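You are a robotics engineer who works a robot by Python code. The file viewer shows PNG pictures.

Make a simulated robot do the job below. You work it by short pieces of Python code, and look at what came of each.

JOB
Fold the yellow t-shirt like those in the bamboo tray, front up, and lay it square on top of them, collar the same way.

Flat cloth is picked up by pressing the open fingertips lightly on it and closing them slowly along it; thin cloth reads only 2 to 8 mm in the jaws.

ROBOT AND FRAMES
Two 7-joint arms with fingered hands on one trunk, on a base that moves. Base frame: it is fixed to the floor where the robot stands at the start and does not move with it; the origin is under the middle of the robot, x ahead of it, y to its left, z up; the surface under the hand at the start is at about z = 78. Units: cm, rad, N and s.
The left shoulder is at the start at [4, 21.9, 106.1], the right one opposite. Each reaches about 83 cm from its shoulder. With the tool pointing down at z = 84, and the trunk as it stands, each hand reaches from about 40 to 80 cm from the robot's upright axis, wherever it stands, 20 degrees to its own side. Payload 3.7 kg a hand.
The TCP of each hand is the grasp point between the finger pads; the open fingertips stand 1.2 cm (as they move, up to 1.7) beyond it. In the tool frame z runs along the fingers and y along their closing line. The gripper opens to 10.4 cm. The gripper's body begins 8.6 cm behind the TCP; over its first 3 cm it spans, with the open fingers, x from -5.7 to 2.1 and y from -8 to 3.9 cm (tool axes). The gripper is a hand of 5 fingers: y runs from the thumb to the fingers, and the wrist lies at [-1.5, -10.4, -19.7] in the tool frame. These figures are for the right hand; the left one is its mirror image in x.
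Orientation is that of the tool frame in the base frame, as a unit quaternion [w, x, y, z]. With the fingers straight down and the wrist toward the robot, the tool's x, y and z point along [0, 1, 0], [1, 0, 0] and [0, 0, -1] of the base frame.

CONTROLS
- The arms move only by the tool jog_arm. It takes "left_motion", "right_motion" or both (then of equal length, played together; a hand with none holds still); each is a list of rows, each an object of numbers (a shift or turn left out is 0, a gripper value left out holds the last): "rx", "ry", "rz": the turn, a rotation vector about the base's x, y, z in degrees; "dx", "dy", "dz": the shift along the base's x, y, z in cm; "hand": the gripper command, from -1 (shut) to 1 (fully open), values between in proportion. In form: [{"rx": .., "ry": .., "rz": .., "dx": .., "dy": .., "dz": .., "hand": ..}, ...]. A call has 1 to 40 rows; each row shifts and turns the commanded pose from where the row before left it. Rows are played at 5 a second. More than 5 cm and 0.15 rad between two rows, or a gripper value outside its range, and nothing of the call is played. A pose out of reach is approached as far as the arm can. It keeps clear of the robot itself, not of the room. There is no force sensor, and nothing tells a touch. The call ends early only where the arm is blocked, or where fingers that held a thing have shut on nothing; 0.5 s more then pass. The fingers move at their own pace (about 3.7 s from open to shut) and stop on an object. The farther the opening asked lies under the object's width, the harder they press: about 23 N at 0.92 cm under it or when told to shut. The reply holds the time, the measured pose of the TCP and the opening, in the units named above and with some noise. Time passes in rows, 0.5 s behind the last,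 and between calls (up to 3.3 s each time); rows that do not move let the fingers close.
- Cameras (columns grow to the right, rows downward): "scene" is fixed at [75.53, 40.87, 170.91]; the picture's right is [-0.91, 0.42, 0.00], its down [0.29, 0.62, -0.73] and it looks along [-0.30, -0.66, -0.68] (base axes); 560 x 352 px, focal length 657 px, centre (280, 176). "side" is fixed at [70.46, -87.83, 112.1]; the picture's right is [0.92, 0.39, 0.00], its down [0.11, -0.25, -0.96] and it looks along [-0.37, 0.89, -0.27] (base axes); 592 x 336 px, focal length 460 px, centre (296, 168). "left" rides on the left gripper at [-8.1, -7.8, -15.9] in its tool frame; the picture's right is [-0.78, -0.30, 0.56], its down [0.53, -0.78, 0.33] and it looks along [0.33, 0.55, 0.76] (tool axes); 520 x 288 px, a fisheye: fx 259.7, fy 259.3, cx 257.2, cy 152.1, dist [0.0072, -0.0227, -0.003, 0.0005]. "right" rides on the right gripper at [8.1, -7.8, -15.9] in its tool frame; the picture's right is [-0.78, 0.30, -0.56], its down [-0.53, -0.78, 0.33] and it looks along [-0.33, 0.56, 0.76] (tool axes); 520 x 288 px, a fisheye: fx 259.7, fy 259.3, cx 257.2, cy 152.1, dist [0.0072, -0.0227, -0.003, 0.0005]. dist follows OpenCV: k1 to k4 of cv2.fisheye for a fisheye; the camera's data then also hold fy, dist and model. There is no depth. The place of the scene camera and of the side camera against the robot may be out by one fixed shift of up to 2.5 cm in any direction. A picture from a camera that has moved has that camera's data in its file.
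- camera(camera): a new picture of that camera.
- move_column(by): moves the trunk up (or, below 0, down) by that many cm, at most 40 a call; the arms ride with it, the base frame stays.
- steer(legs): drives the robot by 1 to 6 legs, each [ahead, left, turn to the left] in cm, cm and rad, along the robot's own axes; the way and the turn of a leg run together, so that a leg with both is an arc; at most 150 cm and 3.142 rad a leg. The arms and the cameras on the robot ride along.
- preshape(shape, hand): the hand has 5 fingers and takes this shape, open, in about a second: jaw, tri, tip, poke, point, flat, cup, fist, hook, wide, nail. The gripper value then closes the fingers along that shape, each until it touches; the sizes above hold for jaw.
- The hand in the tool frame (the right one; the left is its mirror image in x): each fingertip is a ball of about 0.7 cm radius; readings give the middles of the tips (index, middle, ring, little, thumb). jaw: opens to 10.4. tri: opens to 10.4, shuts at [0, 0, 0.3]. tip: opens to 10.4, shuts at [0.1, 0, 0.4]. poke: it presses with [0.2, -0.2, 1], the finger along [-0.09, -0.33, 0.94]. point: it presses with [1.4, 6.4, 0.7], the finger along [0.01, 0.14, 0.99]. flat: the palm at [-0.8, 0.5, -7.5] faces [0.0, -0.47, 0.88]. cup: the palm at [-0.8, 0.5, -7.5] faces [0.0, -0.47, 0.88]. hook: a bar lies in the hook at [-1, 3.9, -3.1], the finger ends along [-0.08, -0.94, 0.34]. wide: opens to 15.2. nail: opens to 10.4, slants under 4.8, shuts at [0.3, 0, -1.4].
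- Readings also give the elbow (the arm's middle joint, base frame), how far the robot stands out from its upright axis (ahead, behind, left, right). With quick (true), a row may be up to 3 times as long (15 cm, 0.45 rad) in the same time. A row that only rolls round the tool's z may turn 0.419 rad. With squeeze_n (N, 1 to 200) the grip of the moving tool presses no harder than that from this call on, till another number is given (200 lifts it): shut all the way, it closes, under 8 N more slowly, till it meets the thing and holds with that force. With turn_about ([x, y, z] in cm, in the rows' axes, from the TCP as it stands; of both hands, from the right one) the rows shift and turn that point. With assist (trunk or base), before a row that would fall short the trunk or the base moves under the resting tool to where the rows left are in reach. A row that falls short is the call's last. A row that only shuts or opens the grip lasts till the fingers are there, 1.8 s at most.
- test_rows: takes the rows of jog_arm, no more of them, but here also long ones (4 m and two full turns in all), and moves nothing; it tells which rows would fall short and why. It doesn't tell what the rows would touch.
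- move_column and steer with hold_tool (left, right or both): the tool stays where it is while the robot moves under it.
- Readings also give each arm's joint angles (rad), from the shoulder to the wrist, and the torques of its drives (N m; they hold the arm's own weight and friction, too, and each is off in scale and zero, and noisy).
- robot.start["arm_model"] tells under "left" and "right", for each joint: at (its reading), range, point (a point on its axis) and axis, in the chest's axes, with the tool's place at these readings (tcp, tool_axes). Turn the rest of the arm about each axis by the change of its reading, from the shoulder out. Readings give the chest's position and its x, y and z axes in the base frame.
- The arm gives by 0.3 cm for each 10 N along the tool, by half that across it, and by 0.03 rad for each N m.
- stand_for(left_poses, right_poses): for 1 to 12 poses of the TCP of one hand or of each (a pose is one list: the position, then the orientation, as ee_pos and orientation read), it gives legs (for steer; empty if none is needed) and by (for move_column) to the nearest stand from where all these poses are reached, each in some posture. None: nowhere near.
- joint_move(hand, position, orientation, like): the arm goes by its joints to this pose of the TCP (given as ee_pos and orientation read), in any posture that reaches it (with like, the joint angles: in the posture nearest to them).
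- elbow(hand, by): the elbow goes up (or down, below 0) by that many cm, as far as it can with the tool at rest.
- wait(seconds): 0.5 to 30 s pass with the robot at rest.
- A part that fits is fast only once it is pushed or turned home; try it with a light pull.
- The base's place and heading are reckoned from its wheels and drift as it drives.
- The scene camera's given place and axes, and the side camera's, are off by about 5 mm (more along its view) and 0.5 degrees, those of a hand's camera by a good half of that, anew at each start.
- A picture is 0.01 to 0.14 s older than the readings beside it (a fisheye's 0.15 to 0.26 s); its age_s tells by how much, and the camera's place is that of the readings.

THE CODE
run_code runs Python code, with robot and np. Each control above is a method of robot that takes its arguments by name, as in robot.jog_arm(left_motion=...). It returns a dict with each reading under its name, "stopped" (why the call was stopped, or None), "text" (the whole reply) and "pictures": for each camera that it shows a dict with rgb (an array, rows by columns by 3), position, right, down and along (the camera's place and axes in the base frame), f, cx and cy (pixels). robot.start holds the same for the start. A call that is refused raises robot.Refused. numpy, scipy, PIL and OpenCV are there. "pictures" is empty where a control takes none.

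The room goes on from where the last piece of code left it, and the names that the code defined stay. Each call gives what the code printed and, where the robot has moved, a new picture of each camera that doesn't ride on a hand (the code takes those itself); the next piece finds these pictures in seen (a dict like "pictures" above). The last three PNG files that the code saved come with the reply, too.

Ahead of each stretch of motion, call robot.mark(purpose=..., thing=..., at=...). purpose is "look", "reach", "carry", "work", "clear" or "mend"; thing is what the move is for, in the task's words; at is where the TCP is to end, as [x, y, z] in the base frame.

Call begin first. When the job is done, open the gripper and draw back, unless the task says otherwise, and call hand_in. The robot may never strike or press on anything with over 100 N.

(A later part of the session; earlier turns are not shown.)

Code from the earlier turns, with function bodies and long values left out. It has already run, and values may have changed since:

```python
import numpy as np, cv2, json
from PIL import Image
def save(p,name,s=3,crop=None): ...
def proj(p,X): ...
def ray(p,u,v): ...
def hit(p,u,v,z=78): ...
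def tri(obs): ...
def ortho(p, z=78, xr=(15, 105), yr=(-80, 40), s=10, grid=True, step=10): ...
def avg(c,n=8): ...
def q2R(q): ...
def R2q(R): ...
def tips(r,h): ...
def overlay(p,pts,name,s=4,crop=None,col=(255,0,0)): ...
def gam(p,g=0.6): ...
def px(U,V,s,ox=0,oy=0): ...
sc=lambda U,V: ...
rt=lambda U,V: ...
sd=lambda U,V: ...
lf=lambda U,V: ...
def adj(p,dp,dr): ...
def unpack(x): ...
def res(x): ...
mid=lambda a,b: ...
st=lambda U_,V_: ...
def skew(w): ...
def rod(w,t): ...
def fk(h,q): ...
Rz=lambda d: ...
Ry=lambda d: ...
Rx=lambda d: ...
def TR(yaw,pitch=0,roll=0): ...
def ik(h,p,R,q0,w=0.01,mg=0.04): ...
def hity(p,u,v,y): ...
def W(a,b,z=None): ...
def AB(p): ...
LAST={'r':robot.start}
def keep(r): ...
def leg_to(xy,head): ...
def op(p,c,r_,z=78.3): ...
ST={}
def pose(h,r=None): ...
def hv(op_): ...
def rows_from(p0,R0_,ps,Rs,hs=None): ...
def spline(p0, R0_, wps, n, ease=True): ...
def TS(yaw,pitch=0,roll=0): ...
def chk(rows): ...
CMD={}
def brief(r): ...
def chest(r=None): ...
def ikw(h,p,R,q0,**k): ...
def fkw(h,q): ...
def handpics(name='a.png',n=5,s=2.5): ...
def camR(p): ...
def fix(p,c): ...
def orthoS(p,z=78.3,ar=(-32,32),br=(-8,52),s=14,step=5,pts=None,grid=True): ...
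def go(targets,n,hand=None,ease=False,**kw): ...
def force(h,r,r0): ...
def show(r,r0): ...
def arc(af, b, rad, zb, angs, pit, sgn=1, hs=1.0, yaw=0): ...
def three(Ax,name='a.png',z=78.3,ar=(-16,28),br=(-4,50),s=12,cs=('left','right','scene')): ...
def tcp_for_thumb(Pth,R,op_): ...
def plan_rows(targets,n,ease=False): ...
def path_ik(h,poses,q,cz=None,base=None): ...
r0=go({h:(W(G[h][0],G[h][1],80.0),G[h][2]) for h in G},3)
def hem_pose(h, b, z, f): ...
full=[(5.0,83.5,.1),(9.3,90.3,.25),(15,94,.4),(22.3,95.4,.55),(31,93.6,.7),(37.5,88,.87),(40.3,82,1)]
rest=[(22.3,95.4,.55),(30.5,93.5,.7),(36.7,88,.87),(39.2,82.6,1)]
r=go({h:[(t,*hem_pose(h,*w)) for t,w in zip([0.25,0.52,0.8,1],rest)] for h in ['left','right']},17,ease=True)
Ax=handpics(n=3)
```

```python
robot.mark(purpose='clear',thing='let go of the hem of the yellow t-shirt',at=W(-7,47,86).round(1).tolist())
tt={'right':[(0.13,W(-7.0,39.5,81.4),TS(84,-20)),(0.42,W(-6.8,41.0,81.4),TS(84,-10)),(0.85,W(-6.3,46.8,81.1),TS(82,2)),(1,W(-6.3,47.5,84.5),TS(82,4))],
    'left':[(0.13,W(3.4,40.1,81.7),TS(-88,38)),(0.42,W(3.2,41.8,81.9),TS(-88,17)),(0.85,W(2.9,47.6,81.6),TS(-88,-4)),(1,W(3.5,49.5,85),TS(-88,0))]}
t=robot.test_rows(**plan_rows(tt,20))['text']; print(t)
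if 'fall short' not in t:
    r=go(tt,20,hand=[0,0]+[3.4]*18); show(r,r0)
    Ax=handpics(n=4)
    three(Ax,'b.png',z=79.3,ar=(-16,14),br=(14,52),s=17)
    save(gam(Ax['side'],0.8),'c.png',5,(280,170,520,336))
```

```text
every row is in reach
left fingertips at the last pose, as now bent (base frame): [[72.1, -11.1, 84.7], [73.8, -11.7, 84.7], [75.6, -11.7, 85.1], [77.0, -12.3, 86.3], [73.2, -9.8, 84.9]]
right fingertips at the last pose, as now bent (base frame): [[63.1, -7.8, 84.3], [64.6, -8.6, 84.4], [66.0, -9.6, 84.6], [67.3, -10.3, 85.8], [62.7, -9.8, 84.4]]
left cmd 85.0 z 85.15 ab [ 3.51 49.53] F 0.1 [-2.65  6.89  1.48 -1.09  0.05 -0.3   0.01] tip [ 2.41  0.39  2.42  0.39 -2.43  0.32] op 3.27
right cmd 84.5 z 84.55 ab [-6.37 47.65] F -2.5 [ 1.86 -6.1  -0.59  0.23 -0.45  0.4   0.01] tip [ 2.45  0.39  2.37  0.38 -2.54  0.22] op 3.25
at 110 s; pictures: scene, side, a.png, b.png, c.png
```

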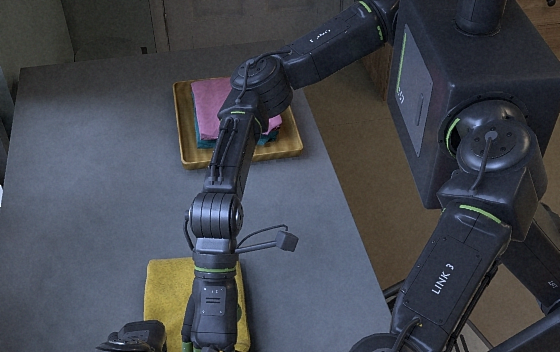

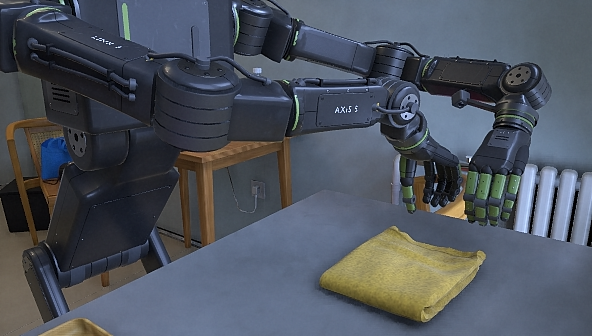

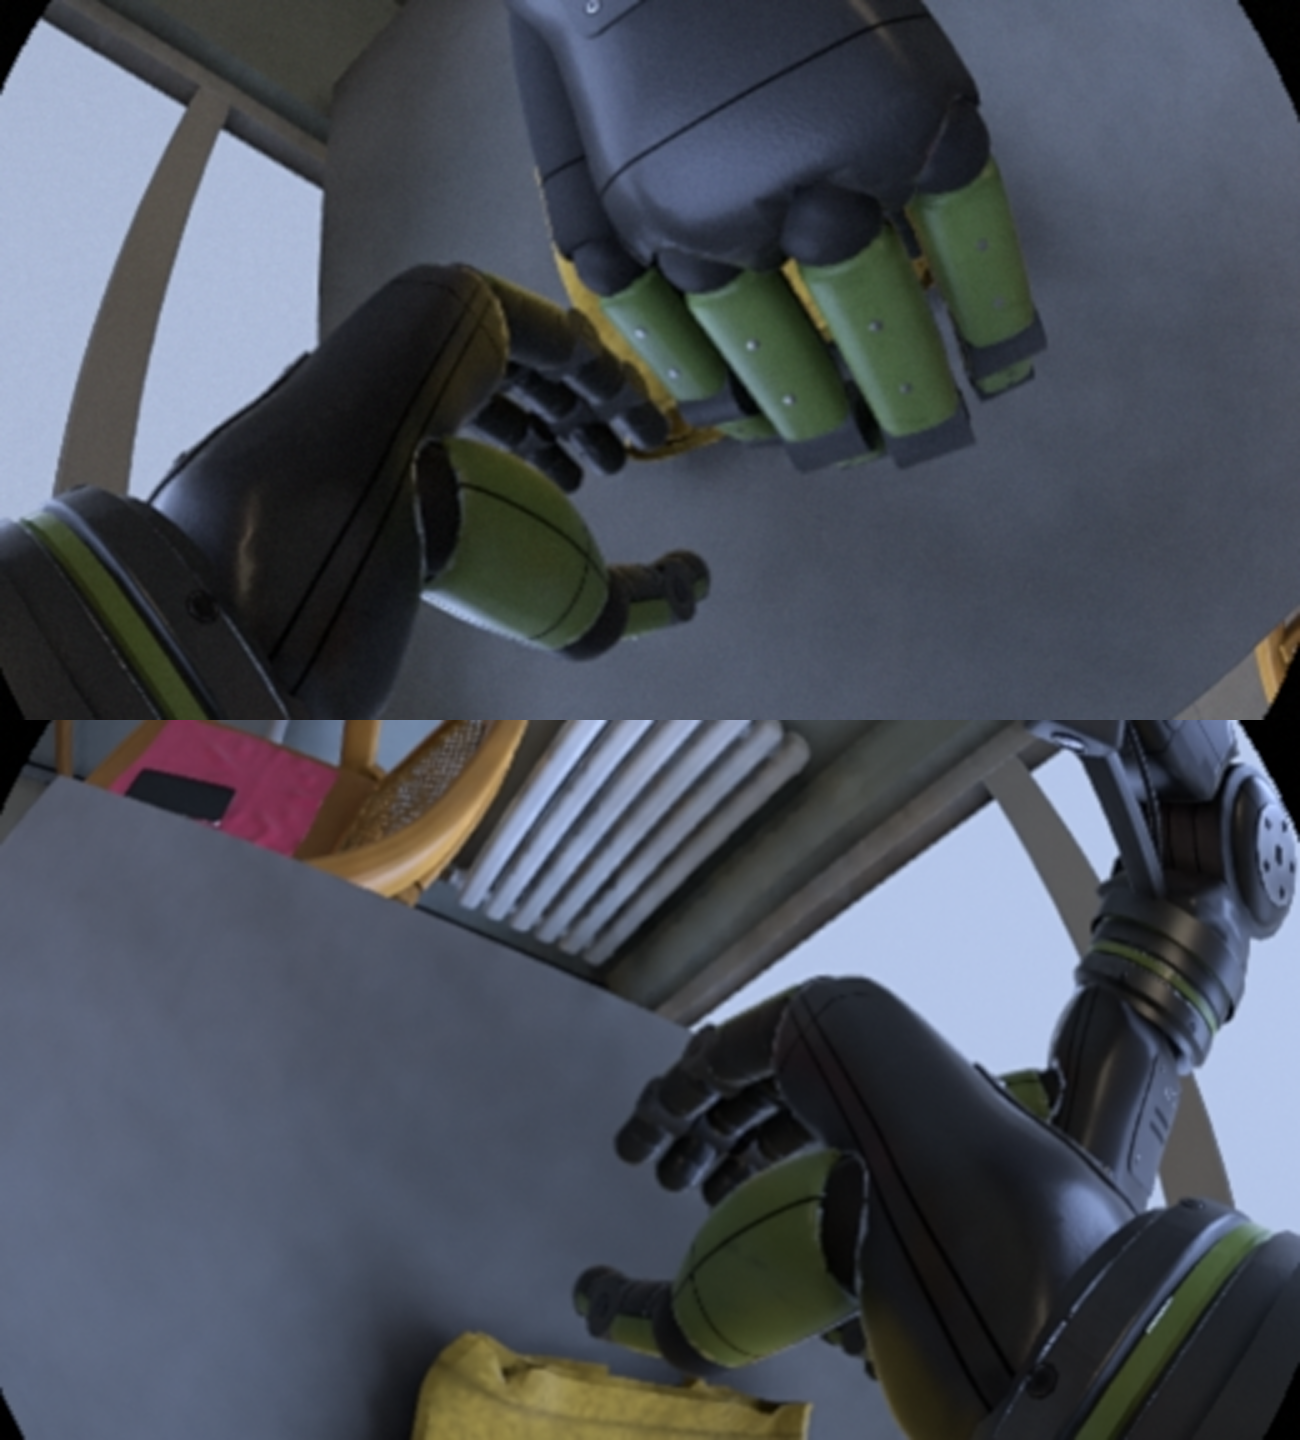

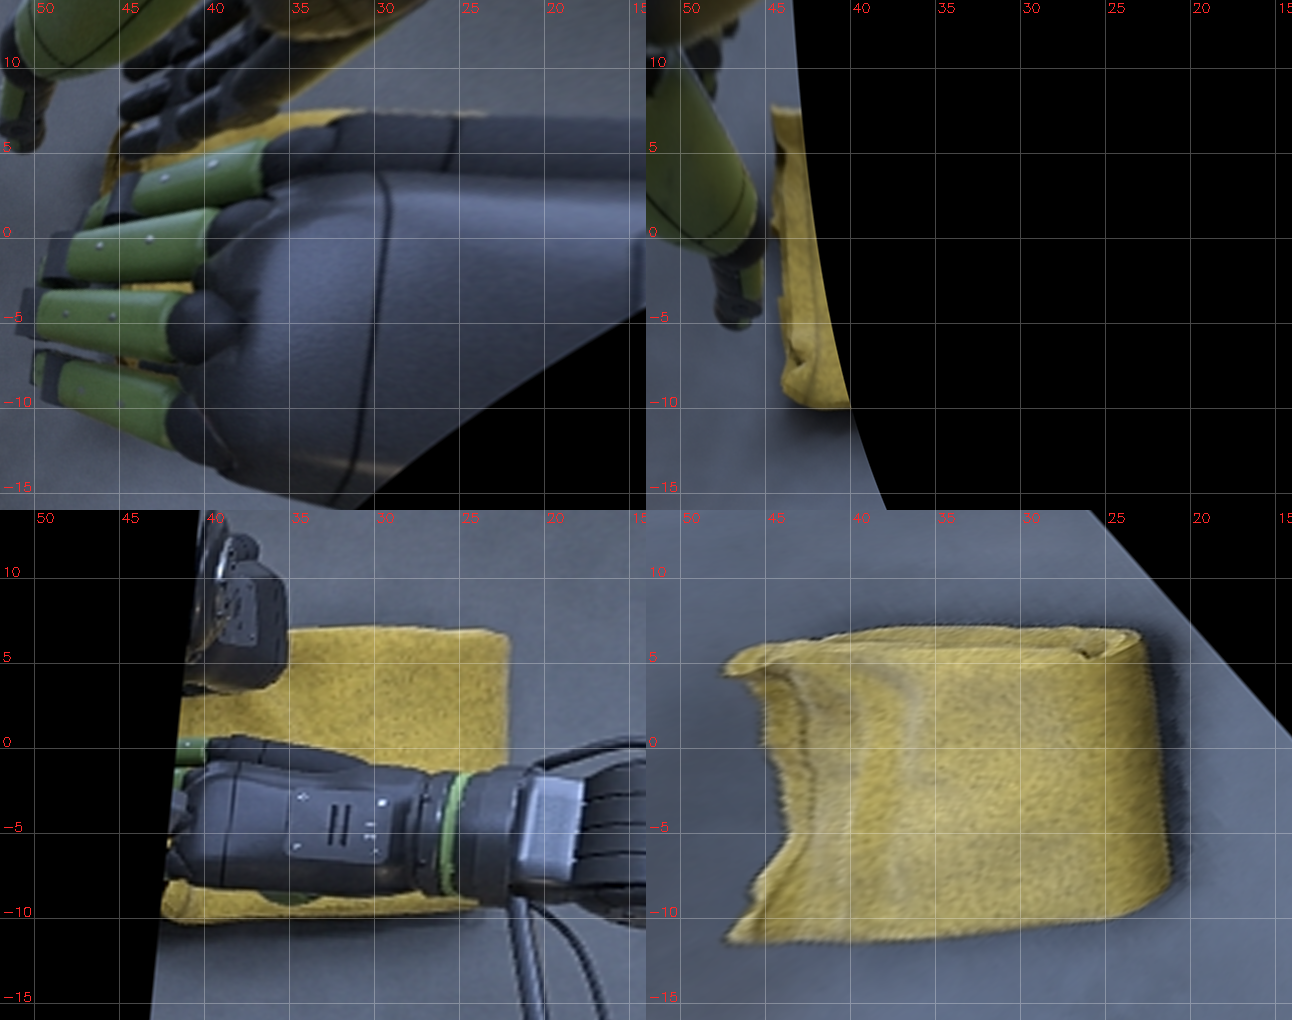

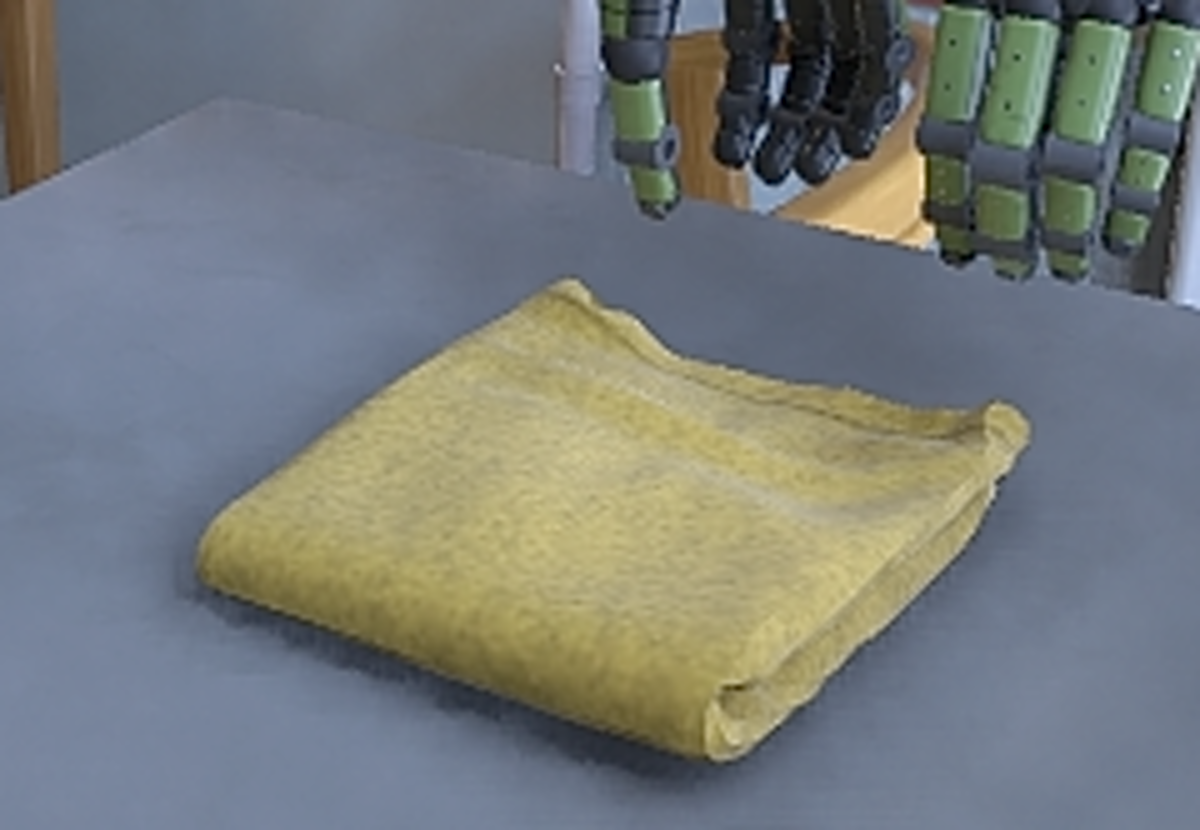

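```python
SO=(ST['botF'][:2]+ST['botN'][:2])/2; SA=-10.6
SU=np.array([np.cos(np.radians(SA)),np.sin(np.radians(SA))]); SV=np.array([-SU[1],SU[0]])
def SW(c,d,z): p=SO+c*SU+d*SV; return np.array([p[0],p[1],z])
def SC(p): return np.array([(np.array(p[:2])-SO)@SU,(np.array(p[:2])-SO)@SV])
for k in ST: print(k,SC(ST[k]).round(1))
HR=[(W(-2,30,86),TS(90,8)),(W(-1.5,23.4,79),TS(90,8)),(W(-1.5,25.3,79.3),TS(90,28)),(W(-1.5,28,92),TS(90,15)),(W(-2,25,103),TS(85,0)),(W(-4,16,105),TS(30,0)),(W(-7,6,105),TS(-30,0)),(SW(0,24,104),TR(SA-90,-5)),(SW(0,14,98),TR(SA-90,-25)),(SW(0,6,90),TR(SA-90,-40)),(SW(0,3.3,85),TR(SA-90,-45)),(SW(0,-4,85),TR(SA-90,-45))]
for q,e,er,pts in path_ik('right',HR,np.array(LAST['r']['right_joint angles'])): print(q.round(2),round(e,1),round(er,2),'elbow',AB(pts[3]).round(0),pts[3][2].round(0))
p0,R_=CMD['right']; print(robot.test_rows(right_motion=rows_from(p0,R_,[h[0] for h in HR],[h[1] for h in HR]))['text'])
```

```text
colF [ 5.1 21.3]
colN [-5.  21.3]
shF [ 8.8 19. ]
shN [-8.8 18.8]
botF [ 8.4 -0. ]
botN [-8.4  0. ]
trayFL [13.5 24.6]
trayNL [-11.5  25.9]
trayFR [12.  -3.8]
[ 1.18  0.26 -1.36  1.44  1.57 -0.91 -0.57] 0.0 0.0 elbow [-15.  -9.] 104.0
[ 1.04  0.4  -1.35  1.42  1.63 -0.87 -0.81] 0.0 0.0 elbow [-18. -13.] 100.0
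[ 0.8   0.39 -1.1   1.34  1.9  -0.83 -1.24] 0.0 0.0 elbow [-22. -13.] 95.0
[ 1.15  0.36 -1.2   1.54  1.65 -0.97 -0.61] 0.0 0.0 elbow [-16. -12.] 104.0
[ 1.49  0.33 -1.21  1.57  1.66 -1.27 -0.27] 0.0 0.0 elbow [-13. -11.] 113.0
[ 1.5   0.57 -1.16  2.07  1.18 -1.54  0.9 ] 0.0 0.0 elbow [-16. -18.] 114.0
[ 1.8   0.63 -1.45  2.22  1.29 -1.97  1.99] 0.0 0.0 elbow [-18. -19.] 122.0
[ 2.15  0.84 -1.87  2.24  1.73 -1.97  2.71] 0.0 0.0 elbow [-24. -25.] 127.0
[ 2.07  1.35 -1.95  2.12  1.55 -1.72  2.16] 0.0 0.0 elbow [-35. -33.] 119.0
[ 1.92  1.49 -2.06  1.77  1.63 -1.42  1.69] 0.0 0.0 elbow [-39. -34.] 116.0
[ 1.8   1.45 -2.12  1.57  1.75 -1.25  1.49] 0.0 0.0 elbow [-38. -34.] 116.0
[ 1.75  1.39 -2.11  1.26  1.86 -1.28  1.22] 0.0 0.0 elbow [-36. -33.] 116.0
every row is in reach
right fingertips at the last pose, as now bent (base frame): [[35.4, -86.0, 83.1], [33.7, -85.7, 83.1], [32.0, -85.7, 83.3], [30.3, -86.4, 84.0], [35.4, -82.5, 86.6]]
at 110 s; pictures: scene, side
```

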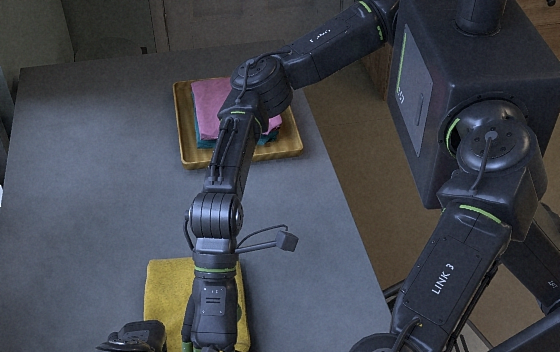

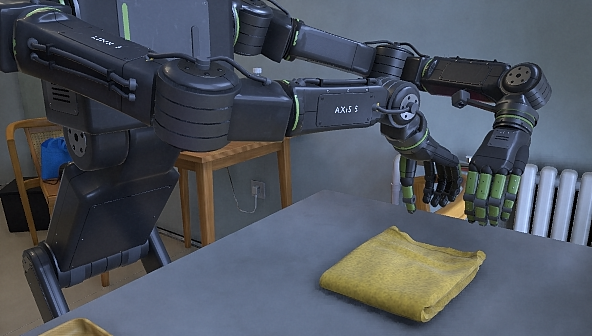

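```python
robot.mark(purpose='reach',thing='fold edge of the folded yellow t-shirt',at=W(-1.5,23.4,79).round(1).tolist())
tt={'right':[(0.3,W(-5,41,85.5),TS(85,5)),(0.8,W(-1.6,25,84.3),TS(90,8)),(1,W(-1.5,23.4,82.2),TS(90,8))],
    'left':[(0.35,W(3,53,90),TS(-80,0)),(1,W(-5,52,97),TS(-50,0))]}
t=robot.test_rows(**plan_rows(tt,12,True))['text']; print(t)
if 'fall short' not in t:
    r0=go(tt,12,hand={'right':4.3,'left':10.4},ease=True); brief(r0)
    Ax=handpics(n=4)
    Image.fromarray(np.hstack([orthoS(gam(fix(Ax[c],c),.8),z=79.4,ar=(-14,12),br=(14,48),s=20,pts=tips(r0,'right')) for c in ['right','left']])).save('b.png')
```

```text
every row is in reach
left fingertips at the last pose, as now bent (base frame): [[66.1, -7.7, 96.7], [67.7, -7.1, 96.7], [69.3, -6.5, 97.1], [70.7, -6.2, 98.3], [64.9, -2.9, 96.8]]
right fingertips at the last pose, as now bent (base frame): [[60.1, -31.0, 82.2], [61.7, -31.5, 82.2], [63.3, -32.0, 82.6], [64.7, -32.5, 83.8], [59.1, -35.8, 81.6]]
left ab [-4.95 52.09] z 97.12 open 9.52 tipz [96.8  96.74 97.12 98.98 96.97] q [1.143, 1.426, -1.04, 1.909, 1.815, -1.1, -0.457] tq [7.86, 3.92, 7.23, 0.25, 0.42, 0.6, -0.02]
right ab [-1.59 23.43] z 82.22 open 4.17 tipz [82.19 82.21 82.66 83.83 81.46] q [1.114, 0.415, -1.379, 1.477, 1.649, -0.883, -0.731] tq [15.19, -0.07, 7.96, 4.02, 0.34, 0.7, 0.07]
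stopped None clock 112.5 chest [14.92, -22.54, 115.18]
at 121 s; pictures: scene, side, a.png, b.png
```

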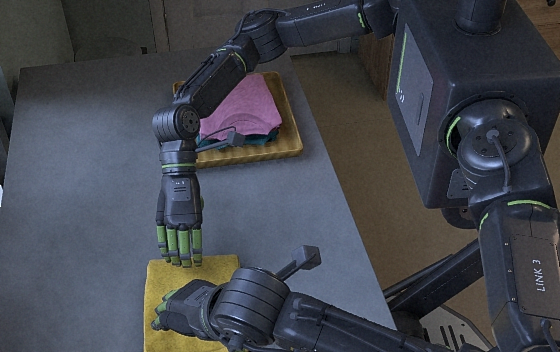

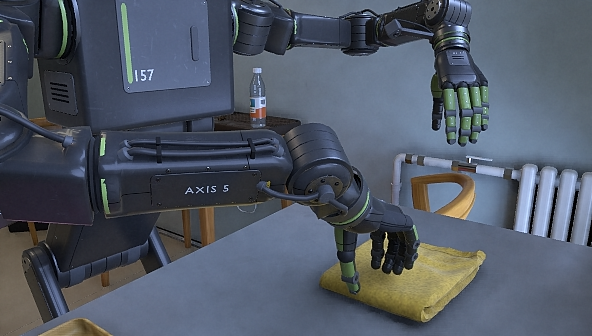

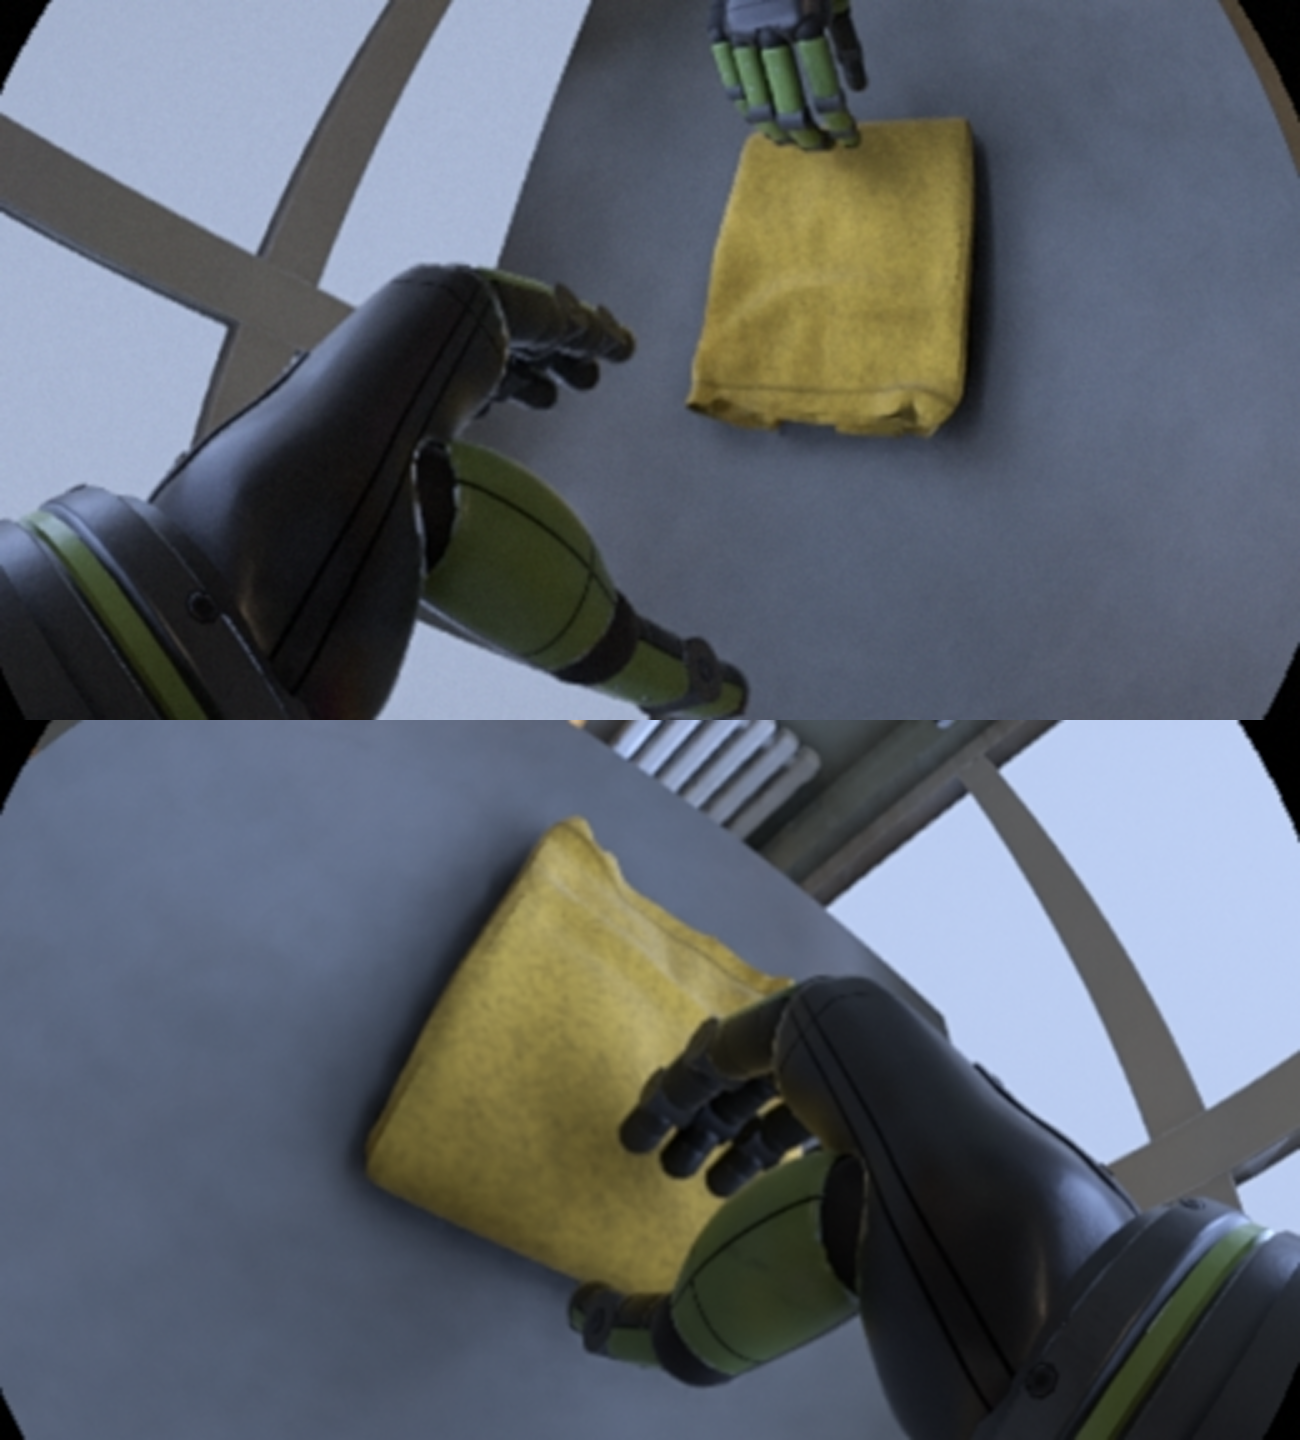

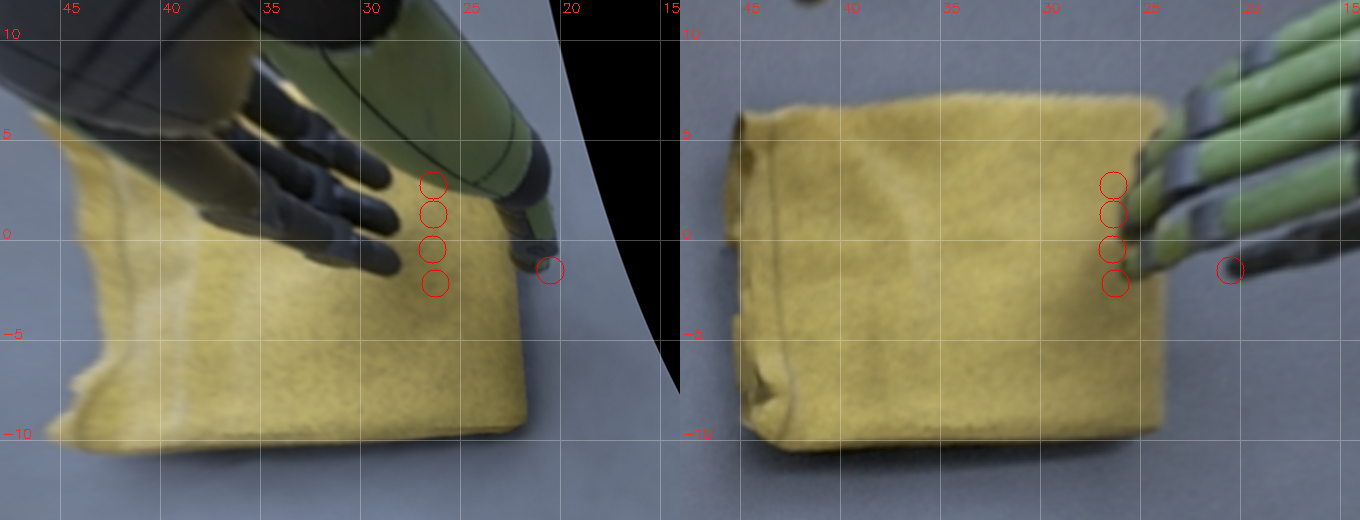

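```python
Rg=TS(92,8)
r0=go({'right':(W(-1.55,23.7,80.6),Rg)},3); show(r0,r0)
zz=79.3
r=go({'right':(W(-1.55,23.7,zz),Rg)},3); show(r,r0)
for i in range(3):
    if force('right',r,r0)[0]>2.5 or pose('right')[0][2]-zz>0.27: break
    zz-=0.25; r=go({'right':(W(-1.55,23.7,zz),Rg)},1); show(r,r0)
print(tips(r,'right')[:,2].round(2))
Ax=handpics(n=3)
save(gam(Ax['side'],0.8),'c.png',5,(280,170,520,336))
```

```text
left cmd 97.0 z 97.1 ab [-4.98 52.09] F 0.0 [0. 0. 0. 0. 0. 0. 0.] tip [ 5.86  0.32  5.86  0.39 -5.94  0.15] op 9.52
right cmd 80.6 z 80.73 ab [-1.56 23.74] F 0.0 [0. 0. 0. 0. 0. 0. 0.] tip [ 2.77  0.41  2.93  0.42 -3.03  0.35] op 4.18
left cmd 97.0 z 97.1 ab [-4.99 52.09] F -0.4 [ 0.14 -0.16  0.23 -0.41 -0.02  0.04  0.06] tip [ 5.86  0.32  5.86  0.39 -5.94  0.15] op 9.52
right cmd 79.3 z 79.42 ab [-1.6  23.73] F 1.4 [-1.12 -0.01 -0.78 -0.31 -0.11  0.01  0.01] tip [ 2.77  0.41  2.93  0.42 -3.03  0.35] op 4.18
left cmd 97.0 z 97.1 ab [-4.99 52.09] F 0.1 [-0.14 -0.67 -0.15  0.03  0.    0.04  0.06] tip [ 5.86  0.32  5.86  0.39 -5.94  0.15] op 9.52
right cmd 79.05 z 79.27 ab [-1.61 23.72] F 2.5 [-1.25 -0.61 -1.23 -0.24 -0.17 -0.2   0.01] tip [ 2.97  0.38  2.87  0.26 -3.03  0.35] op 4.41
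left cmd 97.0 z 97.14 ab [-5.03 52.07] F -0.1 [-0.03 -0.6   0.09 -0.7  -0.04  0.03 -0.01] tip [ 5.86  0.32  5.86  0.39 -5.94  0.15] op 9.52
right cmd 78.8 z 79.17 ab [-1.61 23.71] F 6.0 [-2.22  0.08 -2.8  -0.98 -0.53 -0.4   0.07] tip [ 2.88  0.27  2.83  0.41 -3.03  0.35] op 4.38
[79.32 79.17 79.63 80.8  78.38]
at 135 s; pictures: scene, side, a.png, c.png
```

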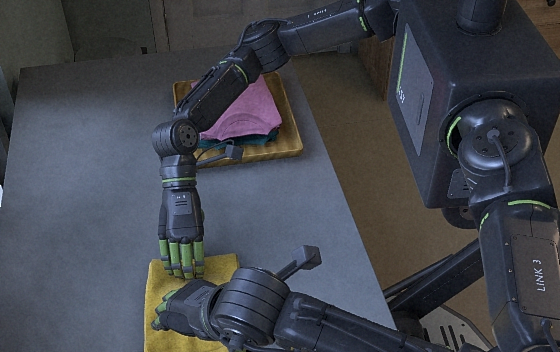

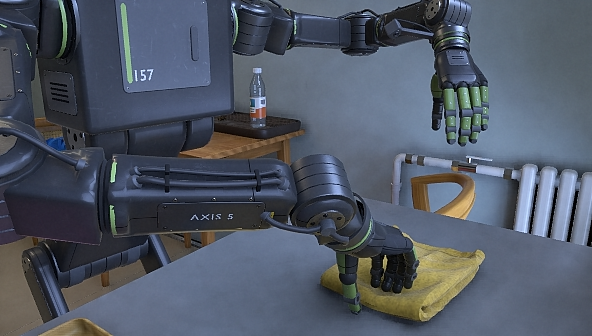

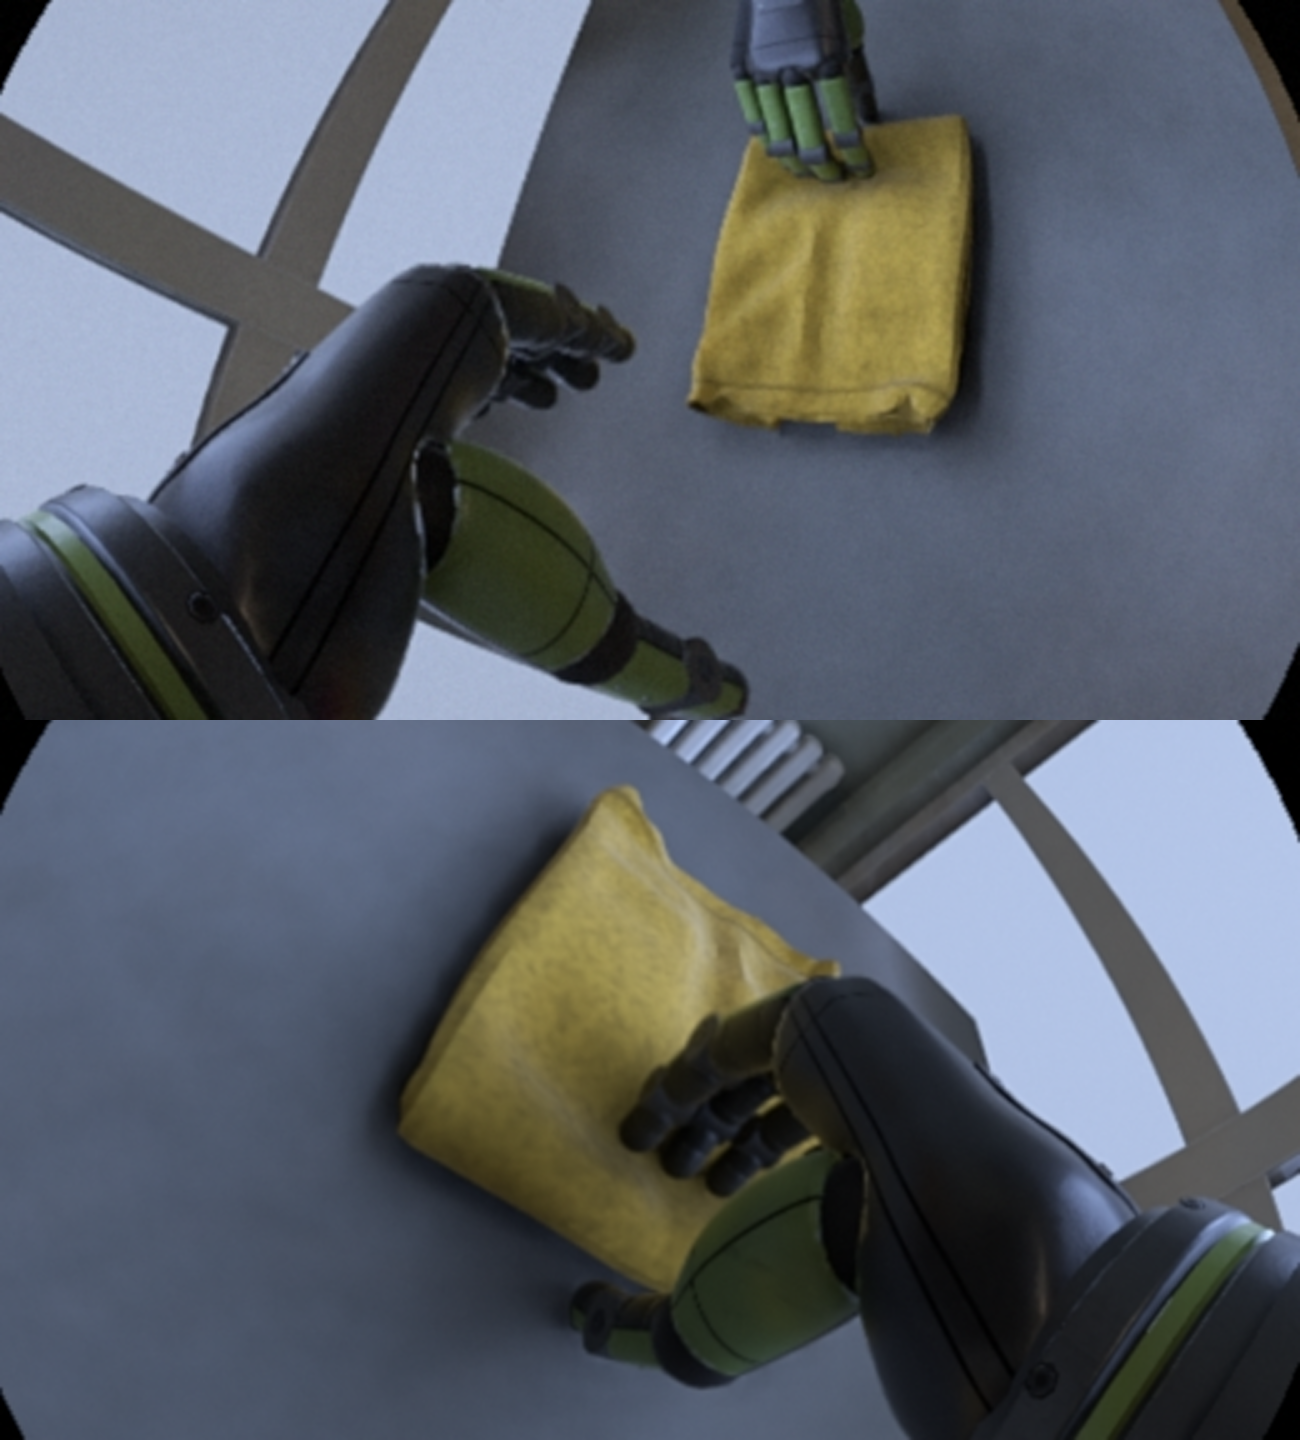

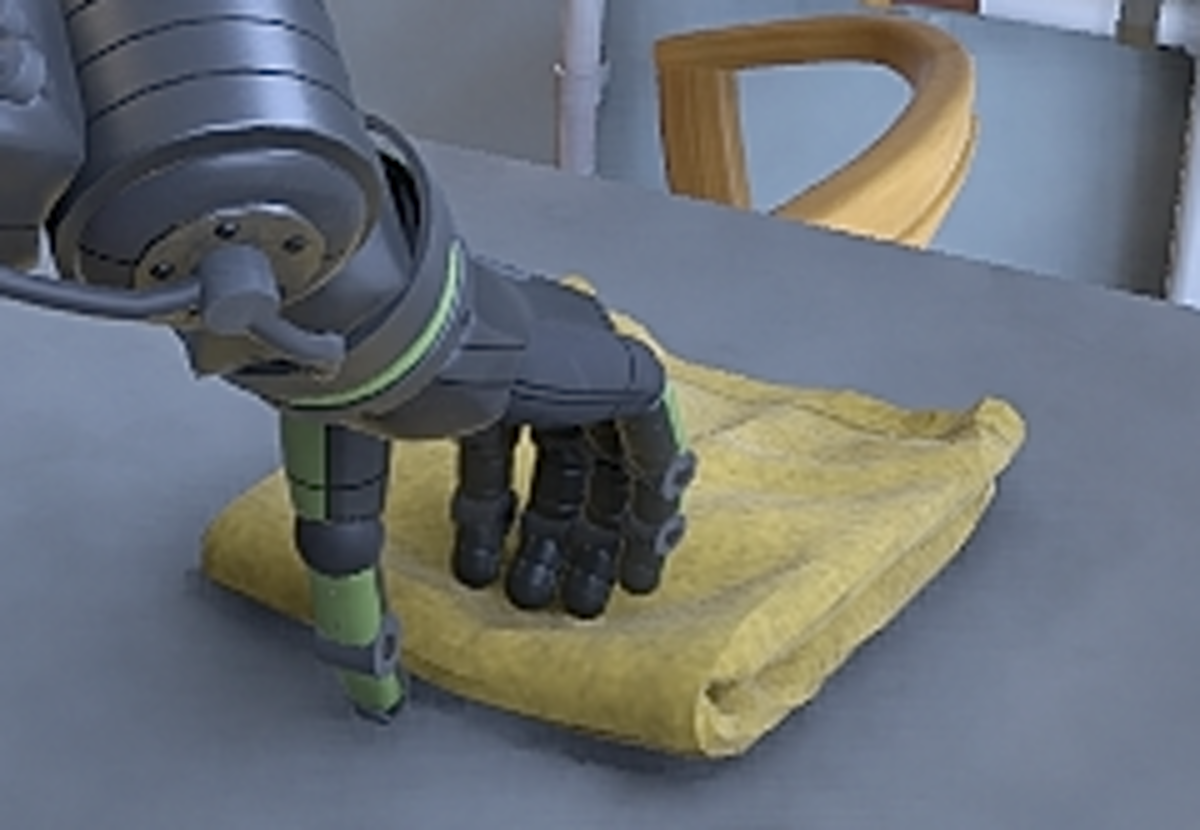

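```python
robot.mark(purpose='carry',thing='folded yellow t-shirt onto the stack in the bamboo tray',at=SW(0,3.3,85).round(1).tolist())
Pf=W(-1.65,26.55,78.92)
seq=[(3.9,5.5),(3.5,5.1),(3.1,4.7),(2.7,4.3),(2.3,3.9),(1.9,3.5),(1.5,3.1),(0,2.7),(0,2.4),(0,2.3),(0,2.3),(0,2.3),(0,2.3)]
ps=[];Rs=[]
for o,d in seq:
    R_=TS(92,min(22,np.degrees(np.arcsin(0.92/d)))); ps.append(Pf-R_@np.array([0,d/2,0.38])); Rs.append(R_)
rows=rows_from(*CMD['right'],ps,Rs,[s[0] for s in seq]); print(chk(rows))
r=keep(robot.jog_arm(right_motion=rows,squeeze_n=11)); CMD['right']=(ps[-1],Rs[-1]); show(r,r0); print(r['stopped'],r['right_fingertips'],tips(r,'right')[:,2].round(2))
Ax=handpics(n=3)
save(gam(Ax['side'],0.8),'c.png',5,(280,170,520,336))
```

```text
(np.float64(0.2), np.float64(0.046))
left cmd 97.0 z 97.12 ab [-5.01 52.08] F -0.5 [ 0.17 -0.75  0.4  -0.37 -0.01  0.02  0.04] tip [ 5.86  0.32  5.86  0.39 -5.94  0.15] op 9.52
right cmd 78.84 z 79.08 ab [-1.64 25.38] F 3.7 [-2.33 -0.1  -2.22 -0.18 -0.27 -0.4   0.01] tip [ 0.97  0.35  1.16  0.31 -0.74  0.16] op 1.18
None [[0.62, 0.97, 0.35], [-1.16, 1.16, 0.31], [-2.8, 0.94, 0.0], [-4.3, 1.03, -1.23], [0.14, -0.74, 0.16]] [79.12 79.23 79.43 80.6  78.65]
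at 145 s; pictures: scene, side, a.png, c.png
```

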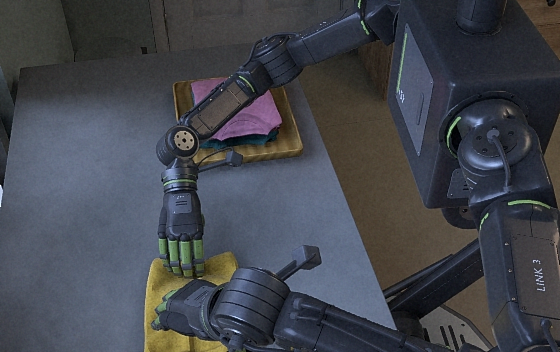

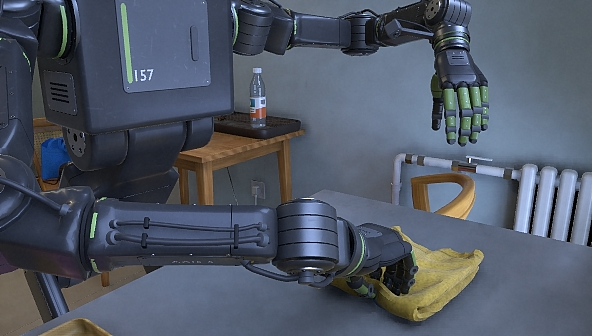

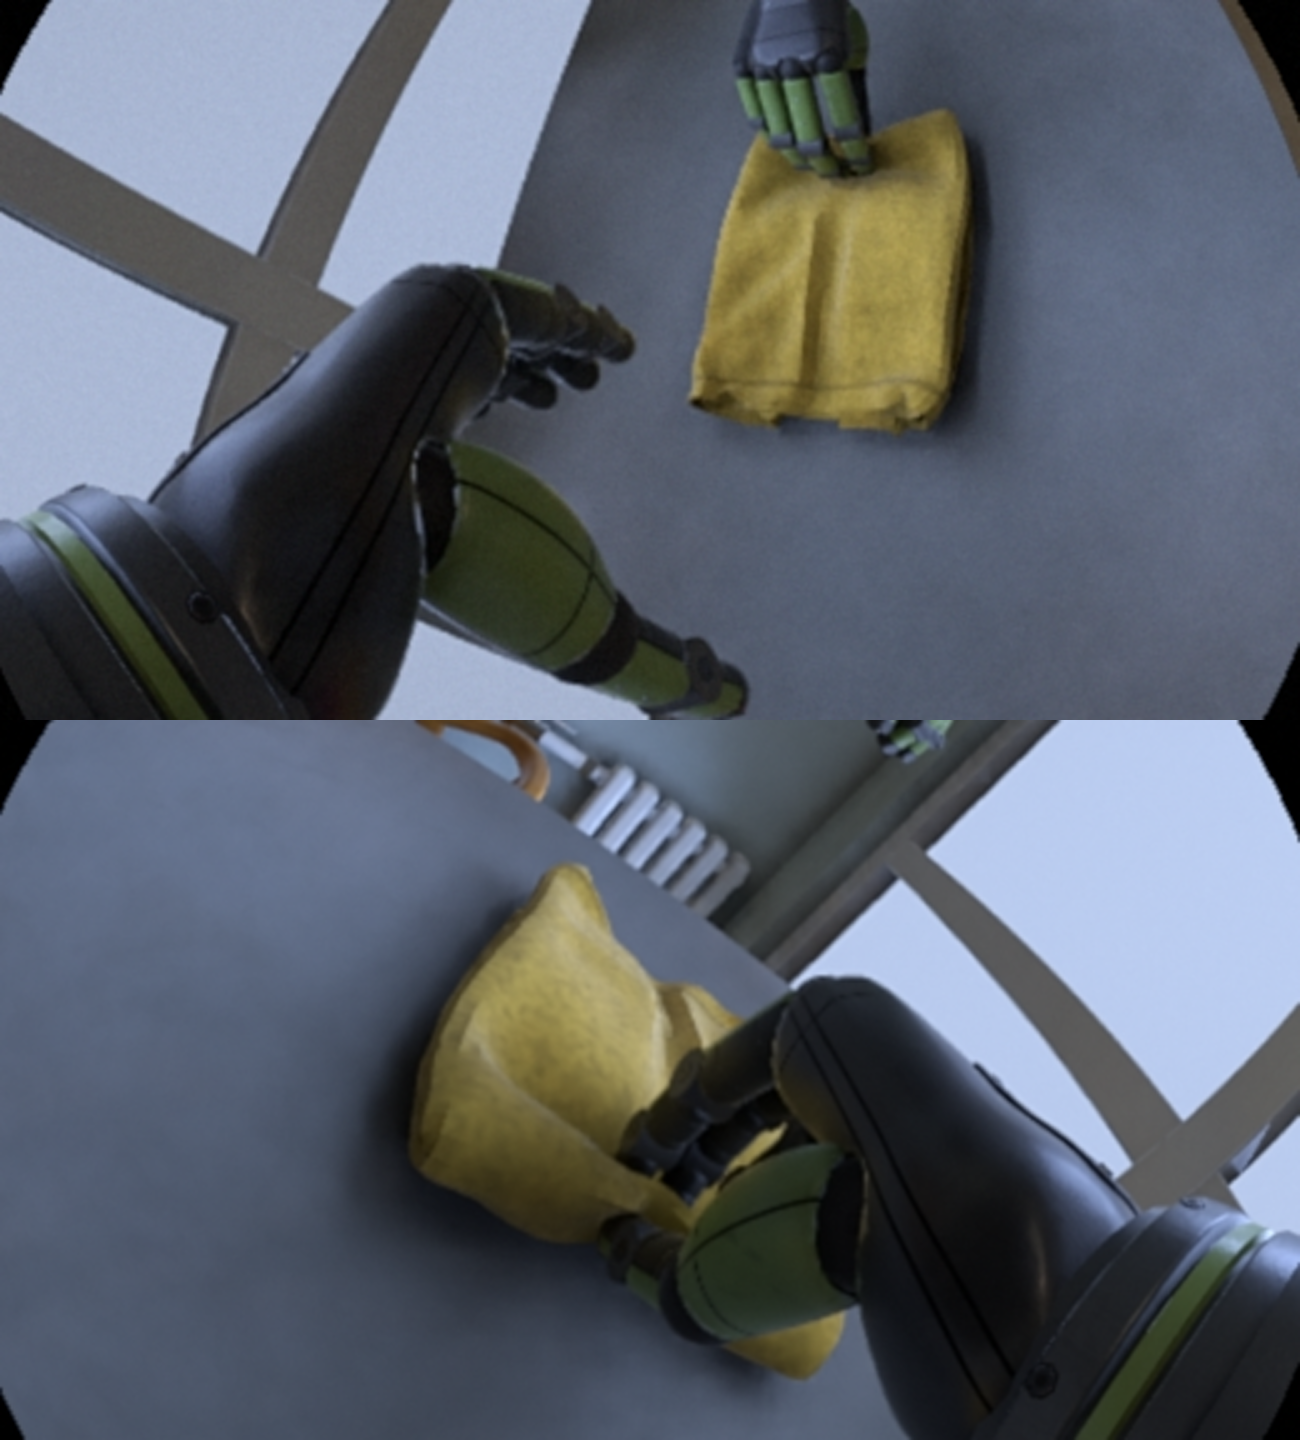

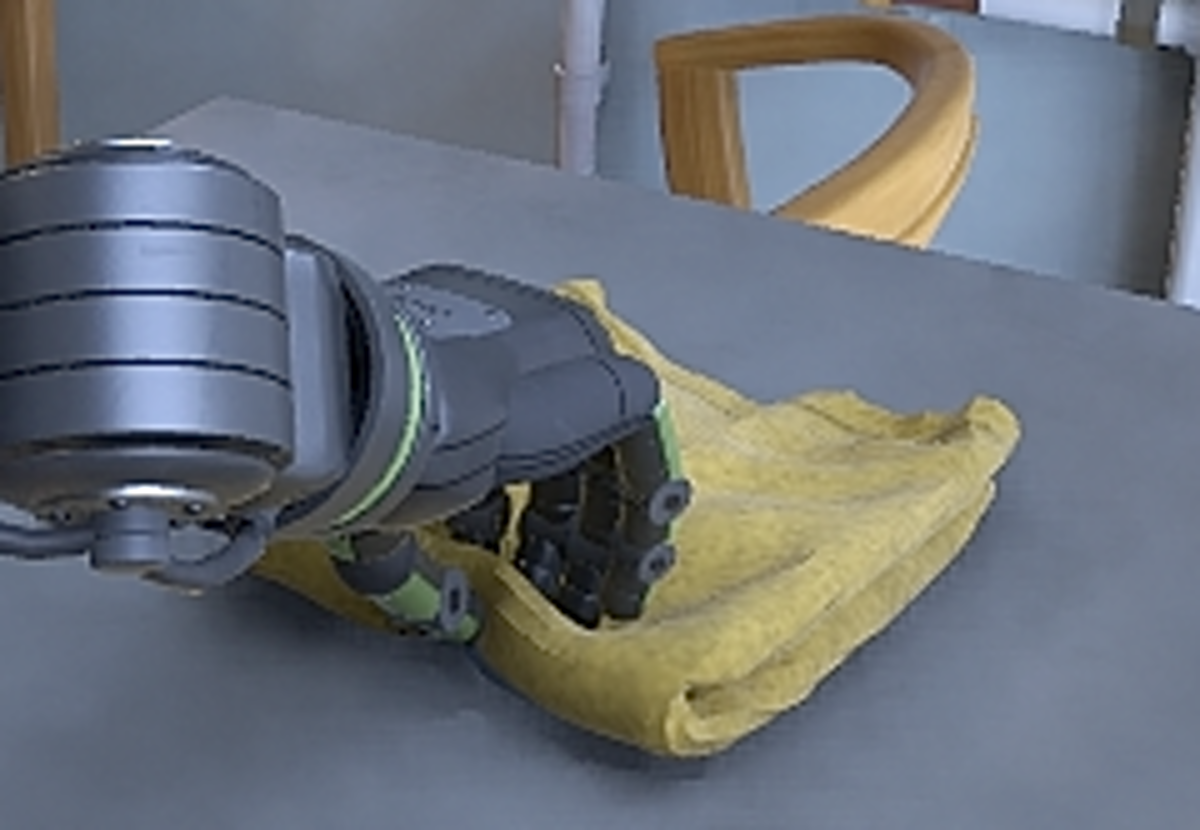

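```python
r=go({'right':[(0.3,W(-1.6,25.8,83),TS(92,21)),(0.65,W(-1.6,28.5,90),TS(92,14)),(1,W(-1.6,31,96.5),TS(92,5))]},14,ease=True); show(r,r0); print(r['right_fingertips'])
Ax=handpics(n=3)
save(gam(Ax['side'],0.8),'c.png',4,(260,100,540,336))
```

```text
left cmd 97.0 z 97.11 ab [-4.99 52.08] F -0.4 [ 0.09 -0.59  0.18 -0.11  0.01  0.05  0.07] tip [ 5.86  0.32  5.86  0.39 -5.94  0.15] op 9.52
right cmd 96.5 z 96.55 ab [-1.69 31.09] F -1.4 [ 0.64 -0.02  0.5  -1.44 -0.19  0.38  0.01] tip [ 1.05  0.37  0.9   0.24 -0.74  0.16] op 0.68
[[0.53, 1.05, 0.37], [-1.04, 0.9, 0.24], [-2.88, 0.55, 0.04], [-4.31, 0.73, -1.22], [0.14, -0.74, 0.16]]
at 159 s; pictures: scene, side, a.png, c.png
```

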